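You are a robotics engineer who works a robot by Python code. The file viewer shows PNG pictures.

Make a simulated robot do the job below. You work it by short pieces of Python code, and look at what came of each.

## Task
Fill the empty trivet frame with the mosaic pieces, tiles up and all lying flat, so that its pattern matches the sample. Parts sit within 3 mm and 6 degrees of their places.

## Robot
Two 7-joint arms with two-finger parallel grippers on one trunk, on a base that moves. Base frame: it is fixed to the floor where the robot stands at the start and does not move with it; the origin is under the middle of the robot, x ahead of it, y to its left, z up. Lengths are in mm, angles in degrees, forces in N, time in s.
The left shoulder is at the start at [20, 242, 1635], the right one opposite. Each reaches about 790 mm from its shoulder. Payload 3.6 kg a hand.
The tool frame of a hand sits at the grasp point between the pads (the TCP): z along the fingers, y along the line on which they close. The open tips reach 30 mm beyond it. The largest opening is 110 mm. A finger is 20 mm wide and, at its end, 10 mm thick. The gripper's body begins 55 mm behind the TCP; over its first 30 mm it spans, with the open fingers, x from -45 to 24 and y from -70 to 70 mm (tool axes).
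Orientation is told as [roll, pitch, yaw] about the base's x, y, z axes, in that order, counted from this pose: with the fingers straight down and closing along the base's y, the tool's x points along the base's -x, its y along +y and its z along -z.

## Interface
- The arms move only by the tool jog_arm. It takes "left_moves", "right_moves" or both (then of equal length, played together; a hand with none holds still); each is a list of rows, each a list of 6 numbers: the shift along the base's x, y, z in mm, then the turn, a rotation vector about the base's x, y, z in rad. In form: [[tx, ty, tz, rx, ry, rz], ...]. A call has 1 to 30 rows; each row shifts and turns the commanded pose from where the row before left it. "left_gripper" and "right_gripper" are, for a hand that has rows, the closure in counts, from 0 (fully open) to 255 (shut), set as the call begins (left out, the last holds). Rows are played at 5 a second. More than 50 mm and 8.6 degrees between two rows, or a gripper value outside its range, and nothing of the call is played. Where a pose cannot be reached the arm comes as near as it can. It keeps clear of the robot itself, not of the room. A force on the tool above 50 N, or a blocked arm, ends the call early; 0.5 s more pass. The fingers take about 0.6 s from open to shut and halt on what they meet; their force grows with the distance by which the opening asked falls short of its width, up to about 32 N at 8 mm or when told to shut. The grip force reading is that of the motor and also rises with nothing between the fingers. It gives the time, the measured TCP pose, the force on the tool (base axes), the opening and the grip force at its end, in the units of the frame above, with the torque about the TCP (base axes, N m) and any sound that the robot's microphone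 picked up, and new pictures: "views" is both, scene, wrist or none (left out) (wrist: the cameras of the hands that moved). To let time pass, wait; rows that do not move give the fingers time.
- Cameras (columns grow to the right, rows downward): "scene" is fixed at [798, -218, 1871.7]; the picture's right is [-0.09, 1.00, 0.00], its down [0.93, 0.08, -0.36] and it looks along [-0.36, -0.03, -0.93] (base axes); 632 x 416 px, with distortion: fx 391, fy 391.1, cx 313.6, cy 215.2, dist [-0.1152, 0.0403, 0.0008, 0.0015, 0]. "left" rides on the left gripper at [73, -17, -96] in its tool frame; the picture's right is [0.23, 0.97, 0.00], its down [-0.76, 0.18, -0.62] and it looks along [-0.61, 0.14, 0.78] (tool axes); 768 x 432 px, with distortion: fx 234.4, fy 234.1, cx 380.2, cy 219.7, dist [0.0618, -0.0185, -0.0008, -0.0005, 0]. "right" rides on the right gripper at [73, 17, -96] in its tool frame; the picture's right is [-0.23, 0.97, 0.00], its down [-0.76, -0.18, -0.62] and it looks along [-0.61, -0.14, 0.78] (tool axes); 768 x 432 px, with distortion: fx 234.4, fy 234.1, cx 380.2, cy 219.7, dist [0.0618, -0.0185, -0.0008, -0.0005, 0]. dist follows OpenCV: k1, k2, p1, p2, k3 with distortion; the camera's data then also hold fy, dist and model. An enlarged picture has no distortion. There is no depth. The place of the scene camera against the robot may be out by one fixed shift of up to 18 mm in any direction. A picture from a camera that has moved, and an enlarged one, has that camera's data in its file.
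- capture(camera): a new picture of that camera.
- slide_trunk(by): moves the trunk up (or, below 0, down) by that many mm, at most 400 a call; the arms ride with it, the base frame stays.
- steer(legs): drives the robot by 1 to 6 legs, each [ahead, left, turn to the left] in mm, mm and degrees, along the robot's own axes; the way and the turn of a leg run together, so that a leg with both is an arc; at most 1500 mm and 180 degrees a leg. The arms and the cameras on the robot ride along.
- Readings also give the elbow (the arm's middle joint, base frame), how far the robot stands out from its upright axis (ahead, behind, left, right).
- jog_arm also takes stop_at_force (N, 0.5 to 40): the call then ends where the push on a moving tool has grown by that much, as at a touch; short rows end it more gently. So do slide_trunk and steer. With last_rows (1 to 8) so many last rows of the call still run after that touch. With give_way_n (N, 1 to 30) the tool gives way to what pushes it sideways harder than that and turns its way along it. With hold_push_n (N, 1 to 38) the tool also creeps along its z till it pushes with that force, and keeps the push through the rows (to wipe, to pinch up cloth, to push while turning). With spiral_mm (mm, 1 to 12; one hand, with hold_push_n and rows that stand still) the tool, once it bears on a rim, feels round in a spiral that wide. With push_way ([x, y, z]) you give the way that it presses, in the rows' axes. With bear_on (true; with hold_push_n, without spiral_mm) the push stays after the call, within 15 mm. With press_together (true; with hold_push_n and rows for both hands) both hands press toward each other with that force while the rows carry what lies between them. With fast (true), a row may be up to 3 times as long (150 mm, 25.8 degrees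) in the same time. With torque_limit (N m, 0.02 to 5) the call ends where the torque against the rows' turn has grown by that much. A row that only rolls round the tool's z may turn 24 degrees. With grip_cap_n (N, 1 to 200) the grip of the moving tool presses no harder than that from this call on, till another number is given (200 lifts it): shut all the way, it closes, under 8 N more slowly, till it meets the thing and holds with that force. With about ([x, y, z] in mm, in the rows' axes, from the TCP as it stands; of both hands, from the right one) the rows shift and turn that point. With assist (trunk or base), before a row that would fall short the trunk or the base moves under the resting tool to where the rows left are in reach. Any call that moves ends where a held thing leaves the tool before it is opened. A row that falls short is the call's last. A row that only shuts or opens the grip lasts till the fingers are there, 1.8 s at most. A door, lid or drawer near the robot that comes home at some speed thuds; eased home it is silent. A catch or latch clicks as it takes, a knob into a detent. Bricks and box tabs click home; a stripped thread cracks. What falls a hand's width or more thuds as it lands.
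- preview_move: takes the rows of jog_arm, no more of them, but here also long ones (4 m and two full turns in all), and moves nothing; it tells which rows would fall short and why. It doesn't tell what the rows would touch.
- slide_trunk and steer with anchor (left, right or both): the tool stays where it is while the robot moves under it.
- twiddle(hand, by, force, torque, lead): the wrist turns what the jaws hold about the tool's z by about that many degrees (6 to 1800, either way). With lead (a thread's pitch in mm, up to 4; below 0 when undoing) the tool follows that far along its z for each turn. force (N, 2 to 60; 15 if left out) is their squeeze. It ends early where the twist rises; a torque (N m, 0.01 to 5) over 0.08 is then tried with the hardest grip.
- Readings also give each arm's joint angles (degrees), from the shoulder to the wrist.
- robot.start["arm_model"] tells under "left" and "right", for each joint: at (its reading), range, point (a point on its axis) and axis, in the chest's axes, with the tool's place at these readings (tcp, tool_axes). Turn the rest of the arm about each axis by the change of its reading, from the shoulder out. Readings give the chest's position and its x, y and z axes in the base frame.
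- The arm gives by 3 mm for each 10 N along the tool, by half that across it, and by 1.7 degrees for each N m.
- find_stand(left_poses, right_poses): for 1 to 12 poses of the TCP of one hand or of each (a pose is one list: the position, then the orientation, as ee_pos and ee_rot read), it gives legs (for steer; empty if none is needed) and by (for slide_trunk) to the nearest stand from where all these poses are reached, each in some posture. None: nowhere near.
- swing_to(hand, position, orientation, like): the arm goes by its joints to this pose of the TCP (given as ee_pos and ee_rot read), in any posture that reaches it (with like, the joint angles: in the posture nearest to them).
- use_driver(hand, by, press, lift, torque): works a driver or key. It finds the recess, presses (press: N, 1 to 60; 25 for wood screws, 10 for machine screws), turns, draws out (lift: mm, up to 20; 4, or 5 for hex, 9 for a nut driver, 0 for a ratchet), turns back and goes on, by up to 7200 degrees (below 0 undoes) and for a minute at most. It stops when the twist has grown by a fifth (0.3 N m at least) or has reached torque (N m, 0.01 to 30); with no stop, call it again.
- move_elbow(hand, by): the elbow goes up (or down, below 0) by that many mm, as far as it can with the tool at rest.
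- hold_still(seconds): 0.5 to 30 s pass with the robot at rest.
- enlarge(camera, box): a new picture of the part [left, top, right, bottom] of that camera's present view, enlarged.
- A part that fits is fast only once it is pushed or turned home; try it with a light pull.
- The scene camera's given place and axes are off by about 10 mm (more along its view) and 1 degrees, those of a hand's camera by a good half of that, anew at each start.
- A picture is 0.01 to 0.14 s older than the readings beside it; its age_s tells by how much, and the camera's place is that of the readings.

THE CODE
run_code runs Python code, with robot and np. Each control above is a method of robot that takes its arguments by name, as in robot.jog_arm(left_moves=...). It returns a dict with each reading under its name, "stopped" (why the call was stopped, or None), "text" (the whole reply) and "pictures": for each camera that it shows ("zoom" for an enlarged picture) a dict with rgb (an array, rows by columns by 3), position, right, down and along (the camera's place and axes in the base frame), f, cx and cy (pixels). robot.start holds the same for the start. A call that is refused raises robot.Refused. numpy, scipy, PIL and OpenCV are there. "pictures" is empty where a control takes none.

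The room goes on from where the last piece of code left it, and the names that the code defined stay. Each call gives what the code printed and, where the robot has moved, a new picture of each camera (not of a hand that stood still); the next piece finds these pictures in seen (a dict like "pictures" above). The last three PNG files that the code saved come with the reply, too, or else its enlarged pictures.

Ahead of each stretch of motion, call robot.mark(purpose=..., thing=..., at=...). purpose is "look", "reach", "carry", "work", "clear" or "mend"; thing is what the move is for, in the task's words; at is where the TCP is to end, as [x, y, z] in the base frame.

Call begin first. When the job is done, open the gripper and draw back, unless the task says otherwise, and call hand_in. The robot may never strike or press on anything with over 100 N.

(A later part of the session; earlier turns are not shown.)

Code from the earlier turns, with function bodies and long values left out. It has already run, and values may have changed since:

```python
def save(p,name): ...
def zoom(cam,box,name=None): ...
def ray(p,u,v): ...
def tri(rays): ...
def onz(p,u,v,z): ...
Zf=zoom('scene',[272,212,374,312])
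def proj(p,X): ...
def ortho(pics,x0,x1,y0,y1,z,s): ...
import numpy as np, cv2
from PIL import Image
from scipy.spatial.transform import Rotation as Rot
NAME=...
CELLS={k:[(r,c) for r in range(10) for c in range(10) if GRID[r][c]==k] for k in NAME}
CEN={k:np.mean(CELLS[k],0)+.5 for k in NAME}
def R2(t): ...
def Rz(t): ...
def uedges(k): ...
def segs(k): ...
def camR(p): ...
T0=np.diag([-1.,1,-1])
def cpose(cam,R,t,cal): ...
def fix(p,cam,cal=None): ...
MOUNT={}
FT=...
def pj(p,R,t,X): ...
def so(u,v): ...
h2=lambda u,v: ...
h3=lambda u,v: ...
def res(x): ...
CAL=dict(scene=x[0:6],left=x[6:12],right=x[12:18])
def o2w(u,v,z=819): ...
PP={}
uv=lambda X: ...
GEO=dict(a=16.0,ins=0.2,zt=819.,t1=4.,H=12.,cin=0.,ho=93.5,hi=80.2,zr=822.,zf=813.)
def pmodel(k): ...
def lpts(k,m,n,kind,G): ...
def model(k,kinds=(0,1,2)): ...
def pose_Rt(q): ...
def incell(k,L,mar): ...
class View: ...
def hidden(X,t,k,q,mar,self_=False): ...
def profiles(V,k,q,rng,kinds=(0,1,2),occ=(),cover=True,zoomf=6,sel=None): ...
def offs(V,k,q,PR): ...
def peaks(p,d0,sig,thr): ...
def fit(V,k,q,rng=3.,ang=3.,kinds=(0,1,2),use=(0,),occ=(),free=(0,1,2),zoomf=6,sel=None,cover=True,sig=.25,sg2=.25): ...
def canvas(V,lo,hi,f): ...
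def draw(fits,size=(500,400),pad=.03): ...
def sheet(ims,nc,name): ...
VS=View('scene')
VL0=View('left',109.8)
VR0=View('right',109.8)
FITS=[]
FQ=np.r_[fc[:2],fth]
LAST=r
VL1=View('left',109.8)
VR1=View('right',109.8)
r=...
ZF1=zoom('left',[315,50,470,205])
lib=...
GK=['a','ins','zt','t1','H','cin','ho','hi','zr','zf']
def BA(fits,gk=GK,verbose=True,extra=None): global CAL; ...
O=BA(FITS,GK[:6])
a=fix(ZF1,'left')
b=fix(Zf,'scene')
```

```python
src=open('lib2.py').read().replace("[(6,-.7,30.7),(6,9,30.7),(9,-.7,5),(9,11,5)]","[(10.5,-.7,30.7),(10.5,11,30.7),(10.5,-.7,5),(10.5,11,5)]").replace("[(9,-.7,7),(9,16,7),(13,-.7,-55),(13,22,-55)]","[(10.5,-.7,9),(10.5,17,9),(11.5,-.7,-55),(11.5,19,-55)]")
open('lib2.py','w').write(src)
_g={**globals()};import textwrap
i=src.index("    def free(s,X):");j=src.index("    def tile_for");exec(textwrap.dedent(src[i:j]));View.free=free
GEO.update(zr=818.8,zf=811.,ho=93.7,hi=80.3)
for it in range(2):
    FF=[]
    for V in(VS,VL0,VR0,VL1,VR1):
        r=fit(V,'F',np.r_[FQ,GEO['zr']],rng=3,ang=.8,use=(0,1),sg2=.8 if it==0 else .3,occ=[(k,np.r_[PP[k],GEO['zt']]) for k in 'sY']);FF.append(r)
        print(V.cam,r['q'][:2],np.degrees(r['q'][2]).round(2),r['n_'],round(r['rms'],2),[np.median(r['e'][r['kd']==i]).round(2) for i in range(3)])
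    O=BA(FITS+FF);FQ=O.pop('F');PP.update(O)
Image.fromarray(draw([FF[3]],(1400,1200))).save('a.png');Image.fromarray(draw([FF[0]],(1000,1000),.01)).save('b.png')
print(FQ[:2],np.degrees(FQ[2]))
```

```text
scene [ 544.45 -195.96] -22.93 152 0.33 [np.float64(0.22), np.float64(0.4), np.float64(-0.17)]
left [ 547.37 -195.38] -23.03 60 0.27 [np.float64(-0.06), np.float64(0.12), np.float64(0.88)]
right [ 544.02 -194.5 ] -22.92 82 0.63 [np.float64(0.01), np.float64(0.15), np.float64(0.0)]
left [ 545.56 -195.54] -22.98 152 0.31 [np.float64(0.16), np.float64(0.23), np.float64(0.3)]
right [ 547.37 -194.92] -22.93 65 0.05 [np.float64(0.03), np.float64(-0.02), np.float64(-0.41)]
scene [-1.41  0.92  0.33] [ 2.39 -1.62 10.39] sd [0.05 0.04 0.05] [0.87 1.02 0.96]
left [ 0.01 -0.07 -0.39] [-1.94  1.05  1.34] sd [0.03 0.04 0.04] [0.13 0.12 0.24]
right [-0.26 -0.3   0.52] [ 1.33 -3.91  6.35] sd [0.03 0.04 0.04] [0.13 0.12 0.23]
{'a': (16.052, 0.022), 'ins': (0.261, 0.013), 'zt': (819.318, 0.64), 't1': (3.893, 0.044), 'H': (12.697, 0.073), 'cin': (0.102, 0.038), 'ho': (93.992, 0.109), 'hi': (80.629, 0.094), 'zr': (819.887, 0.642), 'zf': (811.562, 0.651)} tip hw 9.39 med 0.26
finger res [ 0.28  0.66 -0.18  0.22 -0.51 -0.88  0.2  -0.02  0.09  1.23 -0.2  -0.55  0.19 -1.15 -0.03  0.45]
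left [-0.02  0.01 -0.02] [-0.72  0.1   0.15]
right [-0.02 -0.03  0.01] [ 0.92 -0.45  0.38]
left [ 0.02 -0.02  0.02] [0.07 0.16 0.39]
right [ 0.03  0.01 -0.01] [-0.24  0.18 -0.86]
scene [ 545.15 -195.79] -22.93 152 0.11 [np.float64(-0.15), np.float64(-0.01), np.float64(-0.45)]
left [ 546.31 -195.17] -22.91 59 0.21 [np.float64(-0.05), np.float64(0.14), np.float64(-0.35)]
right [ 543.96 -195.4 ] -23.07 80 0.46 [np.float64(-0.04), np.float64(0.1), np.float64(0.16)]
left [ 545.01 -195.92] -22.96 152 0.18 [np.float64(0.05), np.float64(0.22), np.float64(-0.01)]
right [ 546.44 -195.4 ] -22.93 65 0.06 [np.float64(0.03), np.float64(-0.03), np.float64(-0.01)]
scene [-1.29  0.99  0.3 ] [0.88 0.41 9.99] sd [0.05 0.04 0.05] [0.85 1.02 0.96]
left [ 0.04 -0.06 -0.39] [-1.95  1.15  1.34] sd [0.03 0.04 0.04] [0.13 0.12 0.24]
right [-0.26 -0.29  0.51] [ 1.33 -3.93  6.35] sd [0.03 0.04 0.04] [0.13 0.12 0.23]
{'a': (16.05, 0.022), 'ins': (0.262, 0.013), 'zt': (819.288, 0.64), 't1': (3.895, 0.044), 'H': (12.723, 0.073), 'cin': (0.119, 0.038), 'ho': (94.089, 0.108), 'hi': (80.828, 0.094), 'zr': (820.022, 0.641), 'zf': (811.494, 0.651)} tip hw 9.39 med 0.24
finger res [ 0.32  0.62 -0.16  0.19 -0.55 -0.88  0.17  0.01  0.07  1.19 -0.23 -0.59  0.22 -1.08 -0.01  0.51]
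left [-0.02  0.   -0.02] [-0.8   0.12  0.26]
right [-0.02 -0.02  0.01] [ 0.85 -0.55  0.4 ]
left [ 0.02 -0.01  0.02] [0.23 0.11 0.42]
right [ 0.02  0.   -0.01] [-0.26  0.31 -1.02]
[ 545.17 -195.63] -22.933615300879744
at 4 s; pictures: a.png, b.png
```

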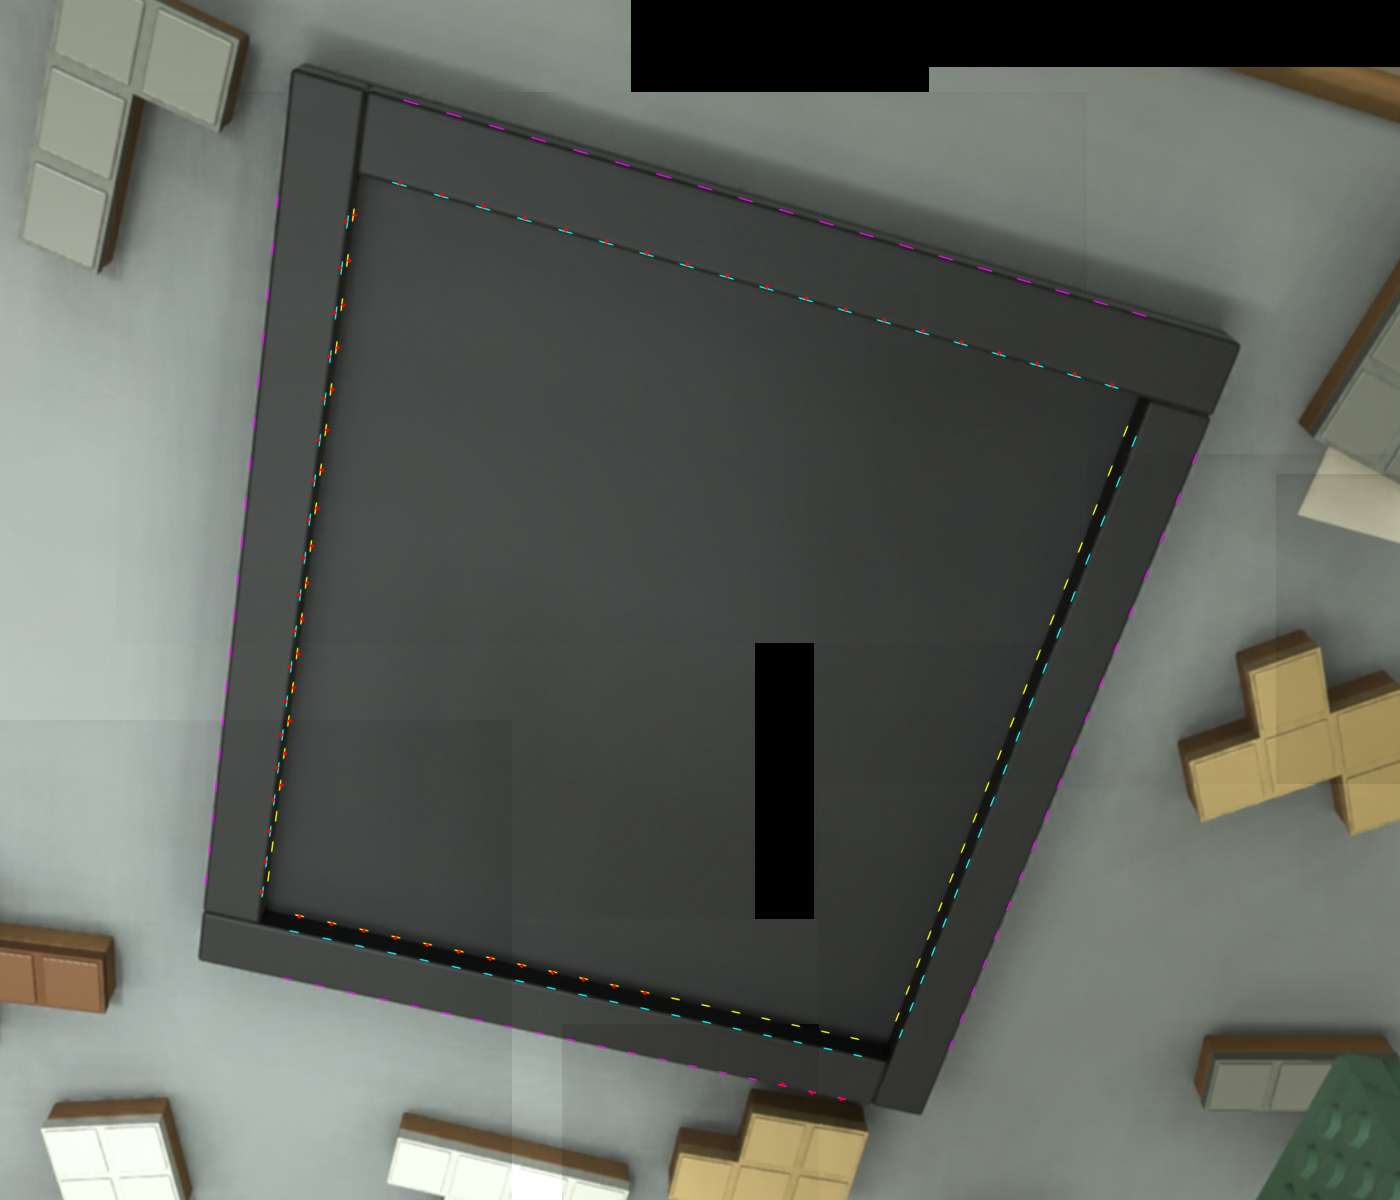

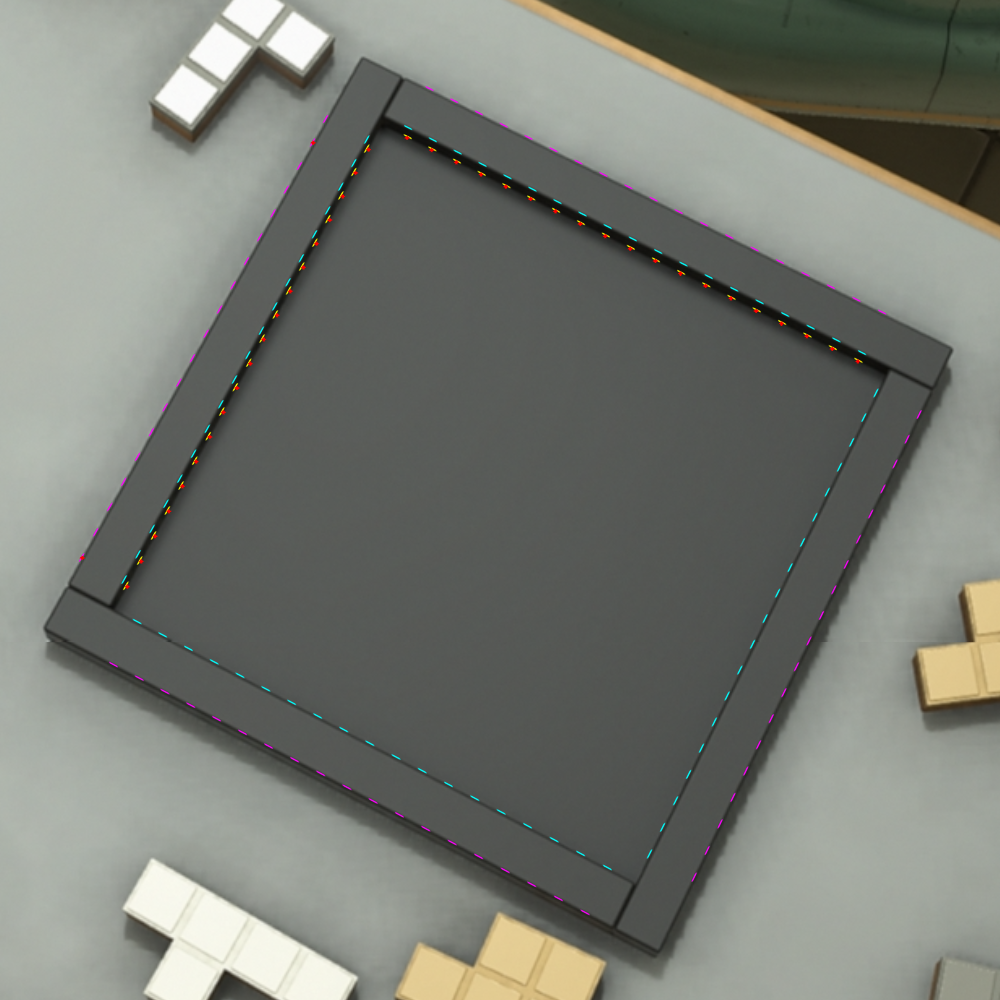

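```python
fth=FQ[2]
ORDER=list('BgRyYGNWPHVQnwbprcsmE')
HAND={k:('left' if k in 'YGWNgRyPEHV' else 'right') for k in NAME}
def nominal(k,F=None):
    F=FQ if F is None else F
    return np.r_[F[:2]+R2(F[2])@((CEN[k]-5)*GEO['a']),F[2]]
def sdist(k,q,Pt):
    L=(Pt-q[:2])@R2(q[2]);c=(np.array(CELLS[k])+.5-CEN[k])*GEO['a']
    d=np.abs(L[:,None]-c[None])-GEO['a']/2
    return (np.linalg.norm(np.maximum(d,0),axis=-1)+np.minimum(d.max(-1),0)).min(1)
def grips(k):
    c=(np.array(CELLS[k])+.5-CEN[k])*16;out=[]
    for ax in(0,1):
        o=1-ax
        for s in np.arange(-30,30.1,.5):
            ins=c[np.abs(c[:,o]-s)<8+12]
            if not len(ins):continue
            lo,hi=ins[:,ax].min(),ins[:,ax].max();xs=np.arange(-9.25,9.3,.5)+s
            cov=[(np.abs(xs[:,None]-ins[ins[:,ax]==e][:,o])<=8).any(1) for e in(lo,hi)]
            ov=(cov[0]&cov[1]).sum()*.5
            if ov<13:continue
            g=np.zeros(2);g[ax]=(lo+hi)/2;g[o]=s
            out.append(dict(ax=ax,g=g,w=hi-lo+15.5,ov=ov,cost=np.linalg.norm(g)*.5+(19-ov)*2))
    return out
def fingerpts(G,q,op):
    ax=G['ax'];A,B=np.meshgrid(np.r_[np.linspace(1,op+10,6)+G['w']/2,-np.linspace(1,op+10,6)-G['w']/2],np.linspace(-10,10,7))
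    L=np.zeros((A.size,2));L[:,ax]=A.ravel();L[:,1-ax]=B.ravel();return (L+G['g'])@R2(q[2]).T+q[:2]
SQ=np.r_[414.3,-542.6,np.radians(-24.2)]
wrap=lambda a:(a+180)%360-180
OPT={}
for i,k in enumerate(ORDER):
    best={}
    for sym in {'c':4,'r':4,'w':4,'B':2,'E':2}.get(k,1)*[0] and range({'c':4,'r':4,'w':4,'B':2,'E':2}.get(k,1)):
        ns={'c':4,'r':4,'w':4,'B':2,'E':2}.get(k,1);q=PP[k]+[0,0,sym*2*np.pi/ns]
        for G in grips(k):
            Pt=fingerpts(G,q,4)
            cl=min([sdist(j,PP[j],Pt).min() for j in ORDER[i+1:]]+[(np.abs((Pt-F[:2])@R2(F[2])).max(1)-94.3).min() for F in(FQ,SQ)])
            Pp=fingerpts(G,nominal(k),3);over=''.join(j for j in ORDER[:i] if sdist(j,nominal(j),Pp).min()<.5)+('|' if np.abs((Pp-FQ[:2])@R2(fth)).max()>80 else '')
            for fl in(-360,-180,0,180,360):
                rel=(90 if G['ax']==0 else 0)+fl;pick=rel+wrap(np.degrees(q[2]-fth));sg=1 if HAND[k]=='right' else -1
                for pk in(pick,pick-360*np.sign(pick-rel)):
                    if not(-60<=sg*rel<=185 and -75<=sg*pk<=200 and abs(pk-rel)<195):continue
                    cost=G['cost']+max(0,4-cl)*5
                    key=(G['ax'],rel,round(pk))
                    if key not in best or cost<best[key]['c']:best[key]=dict(G,c=cost,cl=cl,over=over,rel=rel,pk=pk,sym=sym*2*np.pi/ns)
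    OPT[k]=sorted(best.values(),key=lambda b:b['c']+abs(b['pk']-b['rel'])*.05+.01*abs(b['rel']))[:4]
    print(k,HAND[k],uv(PP[k]).round(),'->',uv(nominal(k)).round())
    for b in OPT[k]:print('    ax',b['ax'],b['g'],'w',b['w'],'ov',b['ov'],'clear %.0f'%b['cl'],'over',b['over'],'pick %.0f place %d'%(b['pk'],b['rel']))
Zb3=zoom('left',[300,205,470,295]);Zb4=zoom('scene',[230,300,380,400])
Image.fromarray(Zb3['rgb']).resize((1536,870)).save('a.png');Image.fromarray(Zb4['rgb']).resize((1264,830)).save('b.png')
```

```text
B right [ 735. -313.] -> [514. -24.]
    ax 1 [0. 0.] w 47.5 ov 19.0 clear 13 over | pick -34 place 0
    ax 0 [0. 0.] w 31.5 ov 19.0 clear 16 over | pick 56 place 90
    ax 1 [0. 0.] w 47.5 ov 19.0 clear 13 over | pick 146 place 180
    ax 1 [0. 0.] w 47.5 ov 19.0 clear 13 over | pick 146 place 0
g left [727. 173.] -> [557. -34.]
    ax 1 [0.  1.6] w 31.5 ov 19.0 clear 26 over | pick -156 place 0
R left [467. 267.] -> [542.  -4.]
    ax 0 [-4. -8.] w 15.5 ov 19.0 clear 28 over Bg pick -71 place -90
    ax 1 [-2.5 -4. ] w 47.5 ov 16.0 clear 38 over Bg pick 19 place 0
    ax 1 [-2.5 -4. ] w 47.5 ov 16.0 clear 38 over Bg pick -161 place -180
y left [557. 180.] -> [573.  -8.]
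    ax 0 [-3.2  0. ] w 47.5 ov 16.0 clear 14 over R pick 35 place -90
    ax 1 [-7.5  8. ] w 31.5 ov 13.0 clear 17 over g pick -55 place -180
Y left [700.  95.] -> [519.  18.]
    ax 1 [23.5  6.4] w 15.5 ov 13.0 clear 4 over R pick -87 place 0
    ax 0 [3.2 2. ] w 47.5 ov 13.0 clear 1 over R| pick -177 place -90
G left [648. 228.] -> [516.  50.]
    ax 1 [10.5 -9.6] w 15.5 ov 19.0 clear 54 over Y pick -76 place 0
    ax 0 [-9.6 10.5] w 15.5 ov 19.0 clear 36 over | pick -166 place -90
N left [544. 277.] -> [532.  69.]
    ax 0 [-1.6  0. ] w 31.5 ov 19.0 clear 24 over G pick 55 place -90
    ax 1 [5.  3.2] w 47.5 ov 16.0 clear 17 over G pick -35 place -180
W left [737. 250.] -> [519.  98.]
    ax 1 [ 0.  -1.6] w 31.5 ov 19.0 clear 25 over GN| pick -88 place -180
    ax 0 [3.2 5. ] w 47.5 ov 16.0 clear 11 over | pick 2 place -90
P left [696. 312.] -> [606. -34.]
    ax 1 [0.  1.6] w 31.5 ov 19.0 clear 26 over | pick -93 place -180
    ax 0 [-3.2 -5. ] w 47.5 ov 16.0 clear 56 over g| pick -3 place -90
H left [479. 166.] -> [641. -27.]
    ax 0 [1.6 0. ] w 31.5 ov 19.0 clear 10 over P| pick -10 place -90
    ax 1 [-5.   3.2] w 47.5 ov 16.0 clear 19 over | pick -100 place -180
V left [725.  24.] -> [647.  18.]
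    ax 1 [ 1.5 -1.6] w 63.5 ov 16.0 clear 40 over H| pick -182 place 0
    ax 1 [ 1.5 -1.6] w 63.5 ov 16.0 clear 40 over H| pick -2 place -180
Q right [ 476. -150.] -> [615.   2.]
    ax 1 [ 0.  -1.6] w 31.5 ov 19.0 clear 18 over P pick 64 place 0
    ax 0 [3.2 5. ] w 47.5 ov 16.0 clear 4 over yV pick 154 place 90
n right [ 690. -114.] -> [596.  24.]
    ax 1 [10.5  0. ] w 15.5 ov 19.0 clear 21 over Q pick 96 place 0
    ax 0 [6.4 0. ] w 47.5 ov 16.0 clear 5 over yVQ pick 186 place 90
w right [744. -78.] -> [562.  32.]
    ax 1 [0. 0.] w 31.5 ov 19.0 clear 53 over Ry pick 17 place 0
    ax 0 [0. 0.] w 31.5 ov 19.0 clear 40 over YGn pick 107 place 90
    ax 1 [0. 0.] w 31.5 ov 19.0 clear 53 over Ry pick 197 place 180
    ax 1 [0. 0.] w 31.5 ov 19.0 clear 40 over Ry pick -73 place 0
b right [ 558. -186.] -> [566.  60.]
    ax 1 [ 8. -4.] w 15.5 ov 19.0 clear 31 over nw pick 8 place 0
    ax 1 [ 8. -4.] w 15.5 ov 19.0 clear 31 over nw pick 188 place 180
    ax 0 [ 4.  -2.5] w 47.5 ov 16.0 clear 7 over GN pick 98 place 90
p right [ 739. -208.] -> [566. 100.]
    ax 1 [8. 4.] w 15.5 ov 19.0 clear 45 over | pick -9 place 0
    ax 1 [8. 4.] w 15.5 ov 19.0 clear 45 over | pick 171 place 180
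    ax 0 [4.  2.5] w 47.5 ov 16.0 clear 21 over NW| pick 81 place 90
r right [ 723. -378.] -> [578.  80.]
    ax 1 [0. 0.] w 31.5 ov 19.0 clear 25 over bp pick 3 place 0
    ax 0 [0. 0.] w 31.5 ov 19.0 clear 6 over bp pick 93 place 90
    ax 1 [0. 0.] w 31.5 ov 19.0 clear 25 over bp pick 183 place 180
    ax 1 [0. 0.] w 31.5 ov 19.0 clear 6 over bp pick 93 place 0
c right [ 504. -210.] -> [626.  48.]
    ax 0 [0. 0.] w 31.5 ov 19.0 clear 12 over V pick 121 place 90
    ax 1 [0. 0.] w 31.5 ov 19.0 clear 12 over Vn pick -59 place 0
    ax 1 [4.5 0. ] w 31.5 ov 19.0 clear 4 over Vn pick 31 place 0
    ax 1 [0. 0.] w 31.5 ov 19.0 clear 12 over Vn pick 121 place 180
s right [499. -94.] -> [606.  60.]
    ax 0 [-4. -8.] w 15.5 ov 19.0 clear 14 over nbc pick 171 place 90
    ax 1 [-2.5 -4. ] w 47.5 ov 16.0 clear 20 over nr pick 81 place 0
m right [ 668. -179.] -> [647.  79.]
    ax 1 [1.5 1.6] w 63.5 ov 16.0 clear 18 over Vc| pick 166 place 0
    ax 1 [1.5 1.6] w 63.5 ov 16.0 clear 18 over Vc| pick -14 place 180
E left [610. 301.] -> [618.  96.]
    ax 1 [0. 0.] w 31.5 ov 19.0 clear 146 over sm| pick 47 place 0
    ax 0 [0. 0.] w 47.5 ov 19.0 clear 140 over prm pick -43 place -90
    ax 1 [0. 0.] w 31.5 ov 19.0 clear 146 over sm| pick -133 place -180
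    ax 1 [0. 0.] w 31.5 ov 19.0 clear 146 over sm| pick -133 place 0
at 4 s; pictures: a.png, b.png
```

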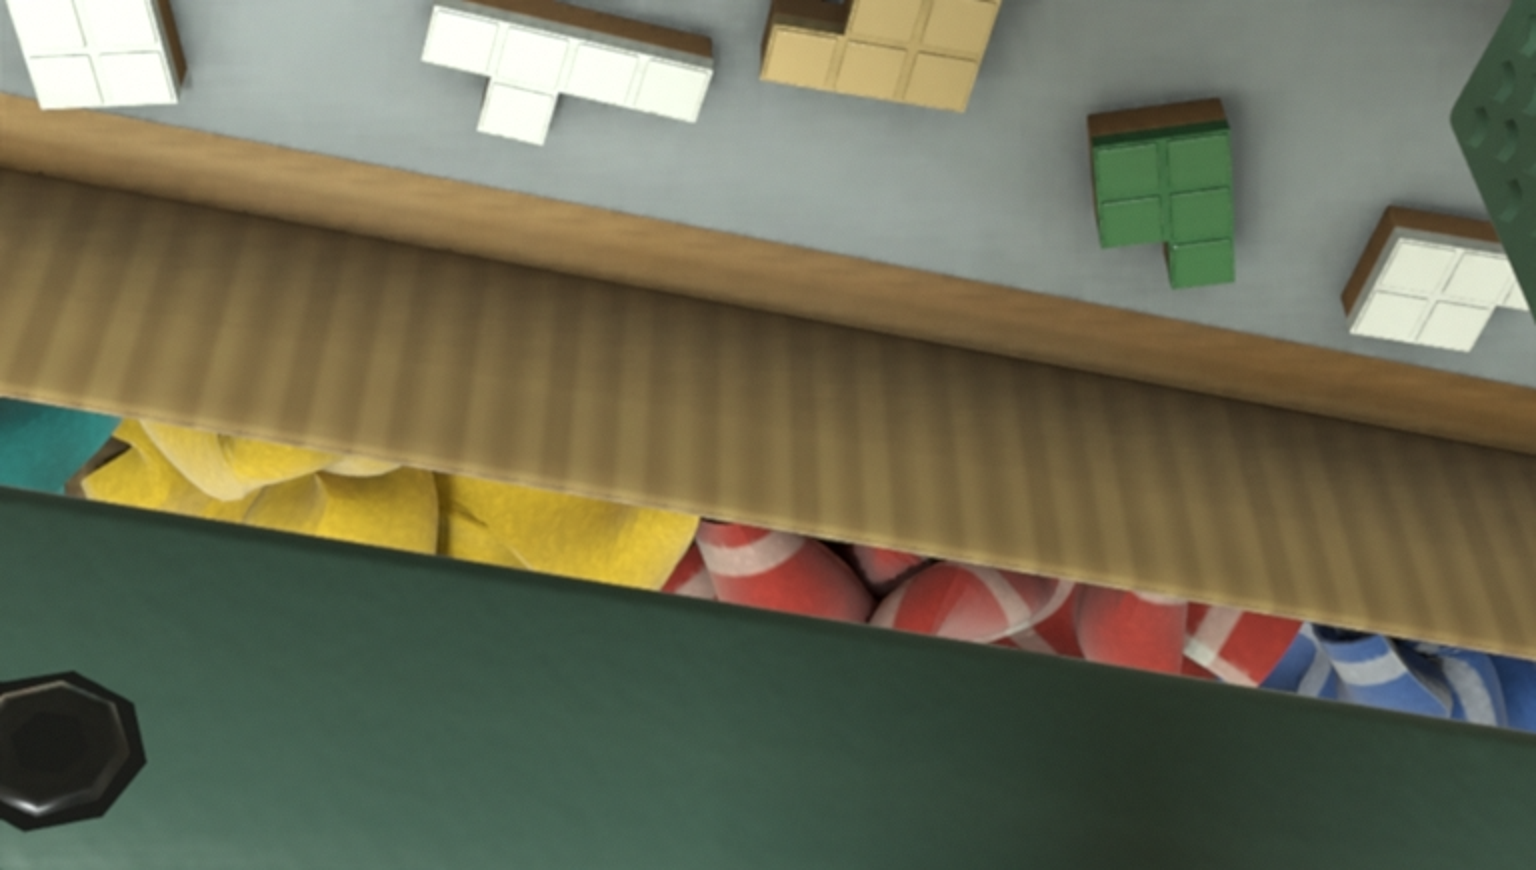

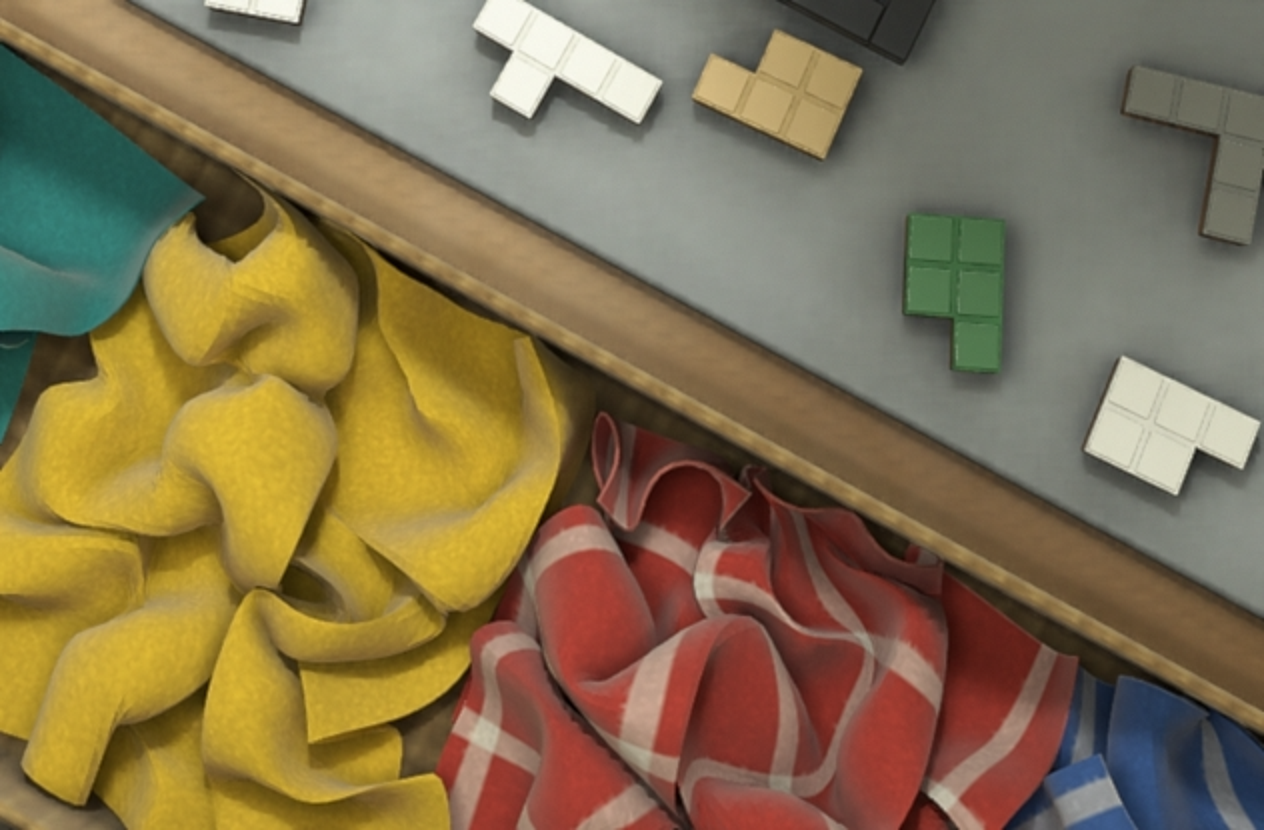

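```python
lib=r'''
def _Rt_(s,cal=None):
    R,t=cpose(s.cam,s.R0,s.t0,cal or CAL)
    if cal is None and hasattr(s,'dv'):R=Rot.from_rotvec(s.dv[:3]).as_matrix()@R;t=t+s.dv[3:]
    return R,t
View.Rt_=_Rt_
def upd(V):
    if V.cam=='scene':return
    dv=getattr(V,'dv',np.zeros(6));V.Rt=Rot.from_rotvec(dv[:3]).as_matrix()@V.R0@MOUNT[V.cam][0].T;V.tcp=V.t0+dv[3:]-V.Rt@MOUNT[V.cam][1]
def W(u,v,z): return np.r_[R2(FTH)@[u,v],z]
def Rtool(rel): return Rz(FTH+np.radians(rel))@T0
def relyaw(Rt,near):
    M=Rt@T0.T;y=np.degrees(np.arctan2(M[1,0],M[0,0])-FTH);return near+wrap(y-near)
CUR={}
def setcur(r,hands=('left','right')):
    for h in hands:
        Rt=Rot.from_euler('xyz',r[h+'_ee_rot'],degrees=True).as_matrix()@T0
        CUR[h]=dict(p=np.array(r[h+'_ee_pos'],float),R=Rt,rel=relyaw(Rt,CUR.get(h,{}).get('rel',0)),w=r[h+'_gripper_width'])
def mkrows(h,p1,rel1,h0=0,h1=0,v=42,wv=8.2,n=None,start=None,R1=None):
    c=start or CUR[h];p0=c['p'];p1=np.array(p1,float);t=np.linspace(0,1,601)[:,None]
    a=p0+[0,0,h0];b=p1+[0,0,h1];P=(1-t)**3*p0+3*t*(1-t)**2*a+3*t*t*(1-t)*b+t**3*p1
    e0=.07 if h0 else 0;e1=.93 if h1 else 1
    s=np.clip((t[:,0]-e0)/(e1-e0),0,1);s=s*s*(3-2*s);dy=rel1-c['rel']
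    L=np.r_[0,np.cumsum(np.maximum(np.linalg.norm(np.diff(P,axis=0),axis=1)/v,np.abs(np.diff(s)*dy)/wv)+1e-9)]
    def prof(n):
        i=np.arange(n);return np.minimum(1,np.minimum((i+1)/2.5,(n-i)/3.2))
    if n is None:
        n=1
        while prof(n).sum()<L[-1]:n+=1
    w=np.r_[0,np.cumsum(prof(n))];w*=L[-1]/w[-1]
    Q=np.stack([np.interp(w,L,P[:,j]) for j in range(3)],1);S=np.interp(w,L,s)
    R1=Rtool(rel1) if R1 is None else R1
    tilt=Rot.from_matrix(R1@(Rz(np.radians(dy))@c['R']).T).as_rotvec()
    Rs=[Rot.from_rotvec(tilt*x).as_matrix()@Rz(np.radians(dy*x)) for x in S]
    return [[float(x) for x in np.r_[Q[i+1]-Q[i],Rot.from_matrix(Rs[i+1]@Rs[i].T).as_rotvec()]] for i in range(n)]
cnt=lambda w:int(round(np.clip(255*(1-w/110),0,255)))
def brief(r,h):
    print(h,'t',r['t'],'stop',r['stopped'],'pos',r[h+'_ee_pos'],'rot',r[h+'_ee_rot'],'F',r[h+'_ft_force'],'w',r[h+'_gripper_width'],'gf',r[h+'_finger_force'],'q',np.round(r[h+'_joint angles']))
'''
open('lib4.py','w').write(lib);exec(lib);FTH=float(FQ[2])
for V in(VL0,VR0,VL1,VR1):upd(V)
setcur(LAST)
for u,v in[(10,400),(760,522),(1500,648)]:
    o_,d=ray(fix(Zb3,'left'),u/2,v/2);X=o_+d*(801-uv(o_)[0])/uv(d)[0];print(uv(X),X[2])
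print(uv(onz(fix(Zb4,'scene'),300,176,878)),uv(onz(fix(Zb4,'scene'),600,339,878)))
ORDER=list('BgRyPHVYGNWpwbrQncsmE')
Lr=mkrows('left',W(640,170,1112),-100);Rr_=mkrows('right',W(620,-340,1112),35,n=len(Lr));print(len(Lr),np.abs(Rr_).max(0))
print(robot.preview_move(left_moves=Lr,right_moves=Rr_)['text'])
```

```text
[801.   -79.76] 874.1563032491933
[801.    90.57] 871.9965970112694
[801.   278.02] 871.4518565477977
[800.65  81.7 ] [799.71 280.48]
15 [19.44 16.72  9.38  0.    0.    0.05]
every row is in reach
at 4 s; pictures: scene
```

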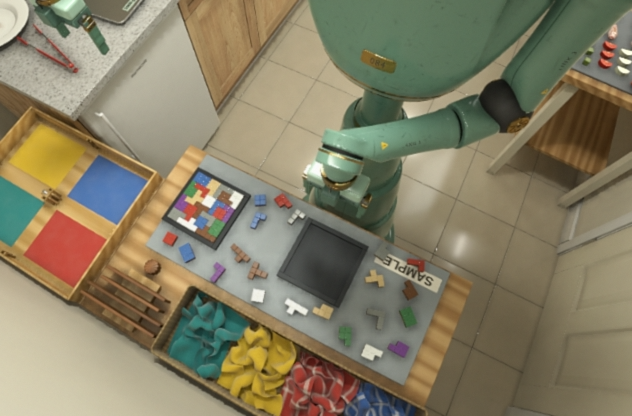

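```python
robot.mark(purpose='reach',thing='blue 2x3 mosaic piece',at=W(735,-313,844).tolist())
r=robot.jog_arm(left_moves=Lr,right_moves=Rr_,left_gripper=cnt(42),right_gripper=cnt(42));brief(r,'left');brief(r,'right')
if not r['stopped']:
    r=robot.slide_trunk(by=-400,anchor='both');print(r['text'])
setcur(r);LAST=r
```

```text
left t 7.3 stop None pos [655.6, -92.0, 1112.6] rot [-0.1, -0.2, -122.9] F [0.5, 0.4, 0.2] w 42.0 gf 0.1 q [ 33.  21. -58.  71.  67. -92. -33.]
right t 7.3 stop None pos [436.8, -555.3, 1113.0] rot [-0.1, -0.1, 11.9] F [-0.5, -0.5, 0.0] w 42.1 gf 0.0 q [  11.   20.   -8.   76.   54. -103.    0.]
t: 9.8
left_ee_pos: [654.9, -91.9, 1113.3]
left_ee_rot: [0.0, -0.2, -122.8]
left_ft_force: [0.0, -0.1, 0.0]
left_moment: [-0.02, -0.02, 0.01]
left_gripper_width: 42.0
left_finger_force: 0.1
left_joint angles: [40.9, 29.9, -56.6, 96.1, 89.5, -118.7, -9.2]
left_elbow: [550.8, 178.7, 1292.5]
right_ee_pos: [437.3, -555.6, 1113.5]
right_ee_rot: [-0.2, -0.2, 11.8]
right_ft_force: [0.3, -0.1, -0.2]
right_moment: [-0.01, 0.01, -0.04]
right_gripper_width: 42.1
right_finger_force: 0.0
right_joint angles: [13.2, 18.8, 2.4, 100.6, 81.2, -149.9, 28.7]
right_elbow: [182.5, -447.9, 1213.5]
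right hand out of reach, approached as far as the arm can: row 1
trunk travel left (down, up): [-606.0, 157.0]
robot x, y, heading: [208.6, -80.5, -22.6]
stands out: [476.0, 308.0, 453.0, 407.0]
chest position: [211.0, -87.0, 1495.7]
chest axes: [[0.9245, -0.381, -0.0065], [0.381, 0.9246, 0.0], [0.006, -0.0025, 1.0]]
at 10 s; pictures: scene, right, left
```

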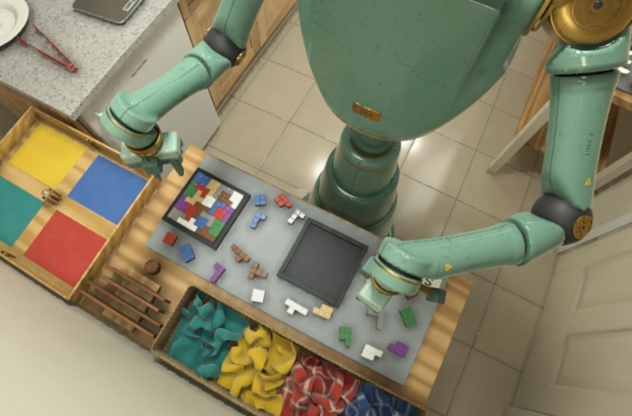

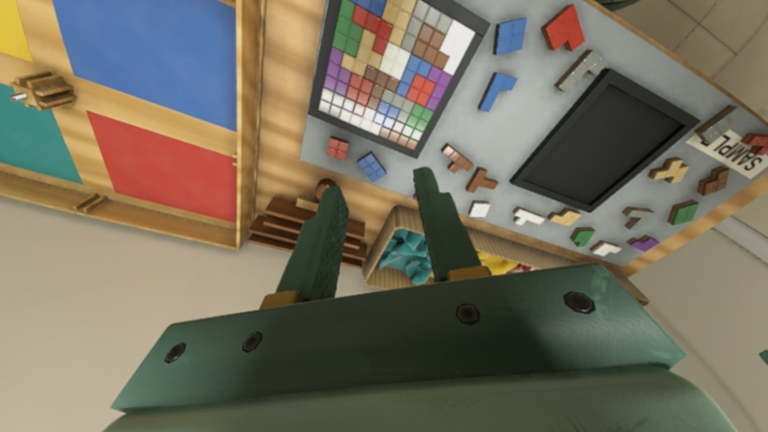

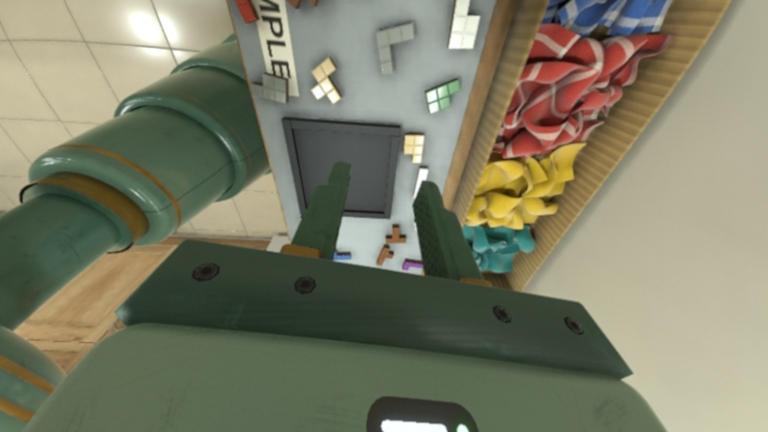

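```python
lib=r'''
PLACED={}
def loose(): return [k for k in ORDER if k not in PLACED and k not in HELD.values()]
HELD={}
def survey(V,rng=3,maxd=1e9,name=None,frame=True,quiet=False):
    out=[]
    for k in loose():
        if np.linalg.norm(PP[k][:2]-V.tcp[:2])>maxd:continue
        r=fit(V,k,np.r_[PP[k],GEO['zt']],rng=rng,ang=2,occ=[('F',np.r_[FQ,GEO['zr']])]+[(j,np.r_[PP[j],GEO['zt']]) for j in loose() if j!=k and np.linalg.norm(PP[j][:2]-PP[k][:2])<100])
        if r and r['n_']>=9:
            out.append(r)
            if not quiet:print(V.cam,k,r['q'][:2]-PP[k][:2],np.degrees(r['q'][2]-PP[k][2]).round(1),r['n_'],round(r['rms'],2))
    if name and out:sheet([draw([r],(300,240),.01) for r in out],5,name)
    if frame:
        r=fit(V,'F',np.r_[FQ,GEO['zr']],rng=rng,ang=.4,use=(0,1),sel=lambda X,m,n,kd:np.linalg.norm(X[:,:2]-V.tcp[:2],axis=1)<maxd)
        if r and r['n_']>20:
            out.append(r)
            if not quiet:print(V.cam,'F',r['q'][:2]-FQ[:2],np.degrees(r['q'][2]-FQ[2]).round(2),r['n_'],round(r['rms'],2))
    return out
'''
exec(lib)
VL2=View('left',42);VR2=View('right',42.1);print(VL2.tcp,VR2.tcp)
FITS+=FF
FITS+=survey(VL2,name='a.png')+survey(VR2,name='b.png')
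O=BA(FITS);FQ=O.pop('F');PP.update(O)
G1=zoom('left',[315,150,445,220]);G2=zoom('right',[315,155,445,225])
Image.fromarray(np.vstack([G1['rgb'],G2['rgb']])).resize((1536,1740),Image.BICUBIC).save('c.png')
for c,p,w in(('left',G1,42),('right',G2,42.1)):
    R,t=cpose(c,*MOUNT[c],CAL);print(pj(p,R,t,[[a*9.39,b*w/2,30] for b in(-1,1) for a in(1,-1)])*2+[0,870*(c=='right')])
```

```text
[ 655.51  -91.44 1112.97] [ 437.02 -555.47 1113.84]
left g [-1.04 -0.91] 0.2 16 0.03
left y [-2.42 -1.15] 0.0 24 0.02
left H [-2.5 -1.1] 0.1 17 0.19
left V [-2.34 -1.12] -0.1 11 0.04
left Y [-2.35 -1.  ] 0.1 20 0.11
left G [-2.49 -1.02] 0.1 22 0.03
left W [-2.3  -0.96] 0.2 16 0.03
left p [-2.4  -1.88] 0.1 15 0.1
left b [-2.33 -1.56] 0.1 12 0.1
left n [-2.34 -1.51] -0.0 24 0.12
left m [-2.37 -1.7 ] -0.0 24 0.1
left F [-2.02 -1.38] 0.1 126 0.17
right B [-0.9   1.23] 0.1 20 0.03
right g [-1.65  1.22] 0.1 20 0.1
right R [-1.6   1.33] 0.2 12 0.16
right y [-1.41  1.3 ] -0.0 24 0.05
right P [-1.85  1.08] 0.1 20 0.19
right H [-1.49  1.37] 0.1 20 0.09
right V [-1.38  1.22] 0.1 24 0.05
right Y [-1.49  1.21] 0.1 20 0.08
right G [-1.71  1.05] 0.1 24 0.1
right N [-1.73  1.19] -0.1 20 0.04
right W [-1.67  1.33] 0.0 20 0.15
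right w [-1.23  1.32] 0.1 13 0.05
right b [-1.16  1.16] 0.1 20 0.08
right r [-0.81  1.17] 0.0 16 0.02
right Q [-1.21  1.32] 0.1 20 0.05
right n [-1.24  1.27] 0.0 24 0.04
right c [-1.13  1.22] 0.0 16 0.02
right s [-1.26  1.37] -0.2 20 0.11
right m [-1.07  1.21] 0.1 24 0.06
right E [-1.67  1.04] 0.0 20 0.05
right F [-1.35  0.88] 0.01 152 0.22
scene [-1.37  0.93  0.28] [ 2.03 -2.18 11.74] sd [0.04 0.03 0.04] [0.7  0.89 0.73]
left [ 0.06 -0.07 -0.41] [-1.92  1.19  1.2 ] sd [0.02 0.03 0.04] [0.13 0.11 0.24]
right [-0.29 -0.28  0.5 ] [ 1.3  -4.02  6.33] sd [0.02 0.03 0.04] [0.12 0.11 0.23]
{'a': (16.022, 0.017), 'ins': (0.264, 0.01), 'zt': (820.223, 0.48), 't1': (3.92, 0.035), 'H': (12.766, 0.057), 'cin': (0.145, 0.03), 'ho': (93.912, 0.08), 'hi': (80.649, 0.069), 'zr': (820.809, 0.48), 'zf': (812.359, 0.486)} tip hw 9.39 med 0.26
finger res [ 0.62  0.72  0.08  0.27 -0.87 -0.7  -0.13  0.18  0.04  1.12 -0.22 -0.62  0.22 -0.98 -0.07  0.66]
left [-0.01  0.   -0.01] [-1.18 -0.41  0.36]
right [-0.01  0.02  0.03] [ 0.88 -0.17  0.43]
left [ 0.03 -0.01  0.04] [-0.44 -0.15  0.52]
right [ 0.03  0.02 -0.  ] [-0.26  1.05 -1.1 ]
left [ 0.02  0.01 -0.03] [ 1.01  0.39 -0.04]
right [ 0.01 -0.05 -0.03] [ 0.03 -0.73 -0.1 ]
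[[ 441.25  189.63]
 [ 383.94  510.92]
 [1258.43  370.23]
 [1142.45  665.62]]
[[ 291.94 1253.04]
 [ 413.   1551.68]
 [1143.51 1066.27]
 [1201.01 1393.16]]
at 10 s; pictures: a.png, b.png, c.png
```

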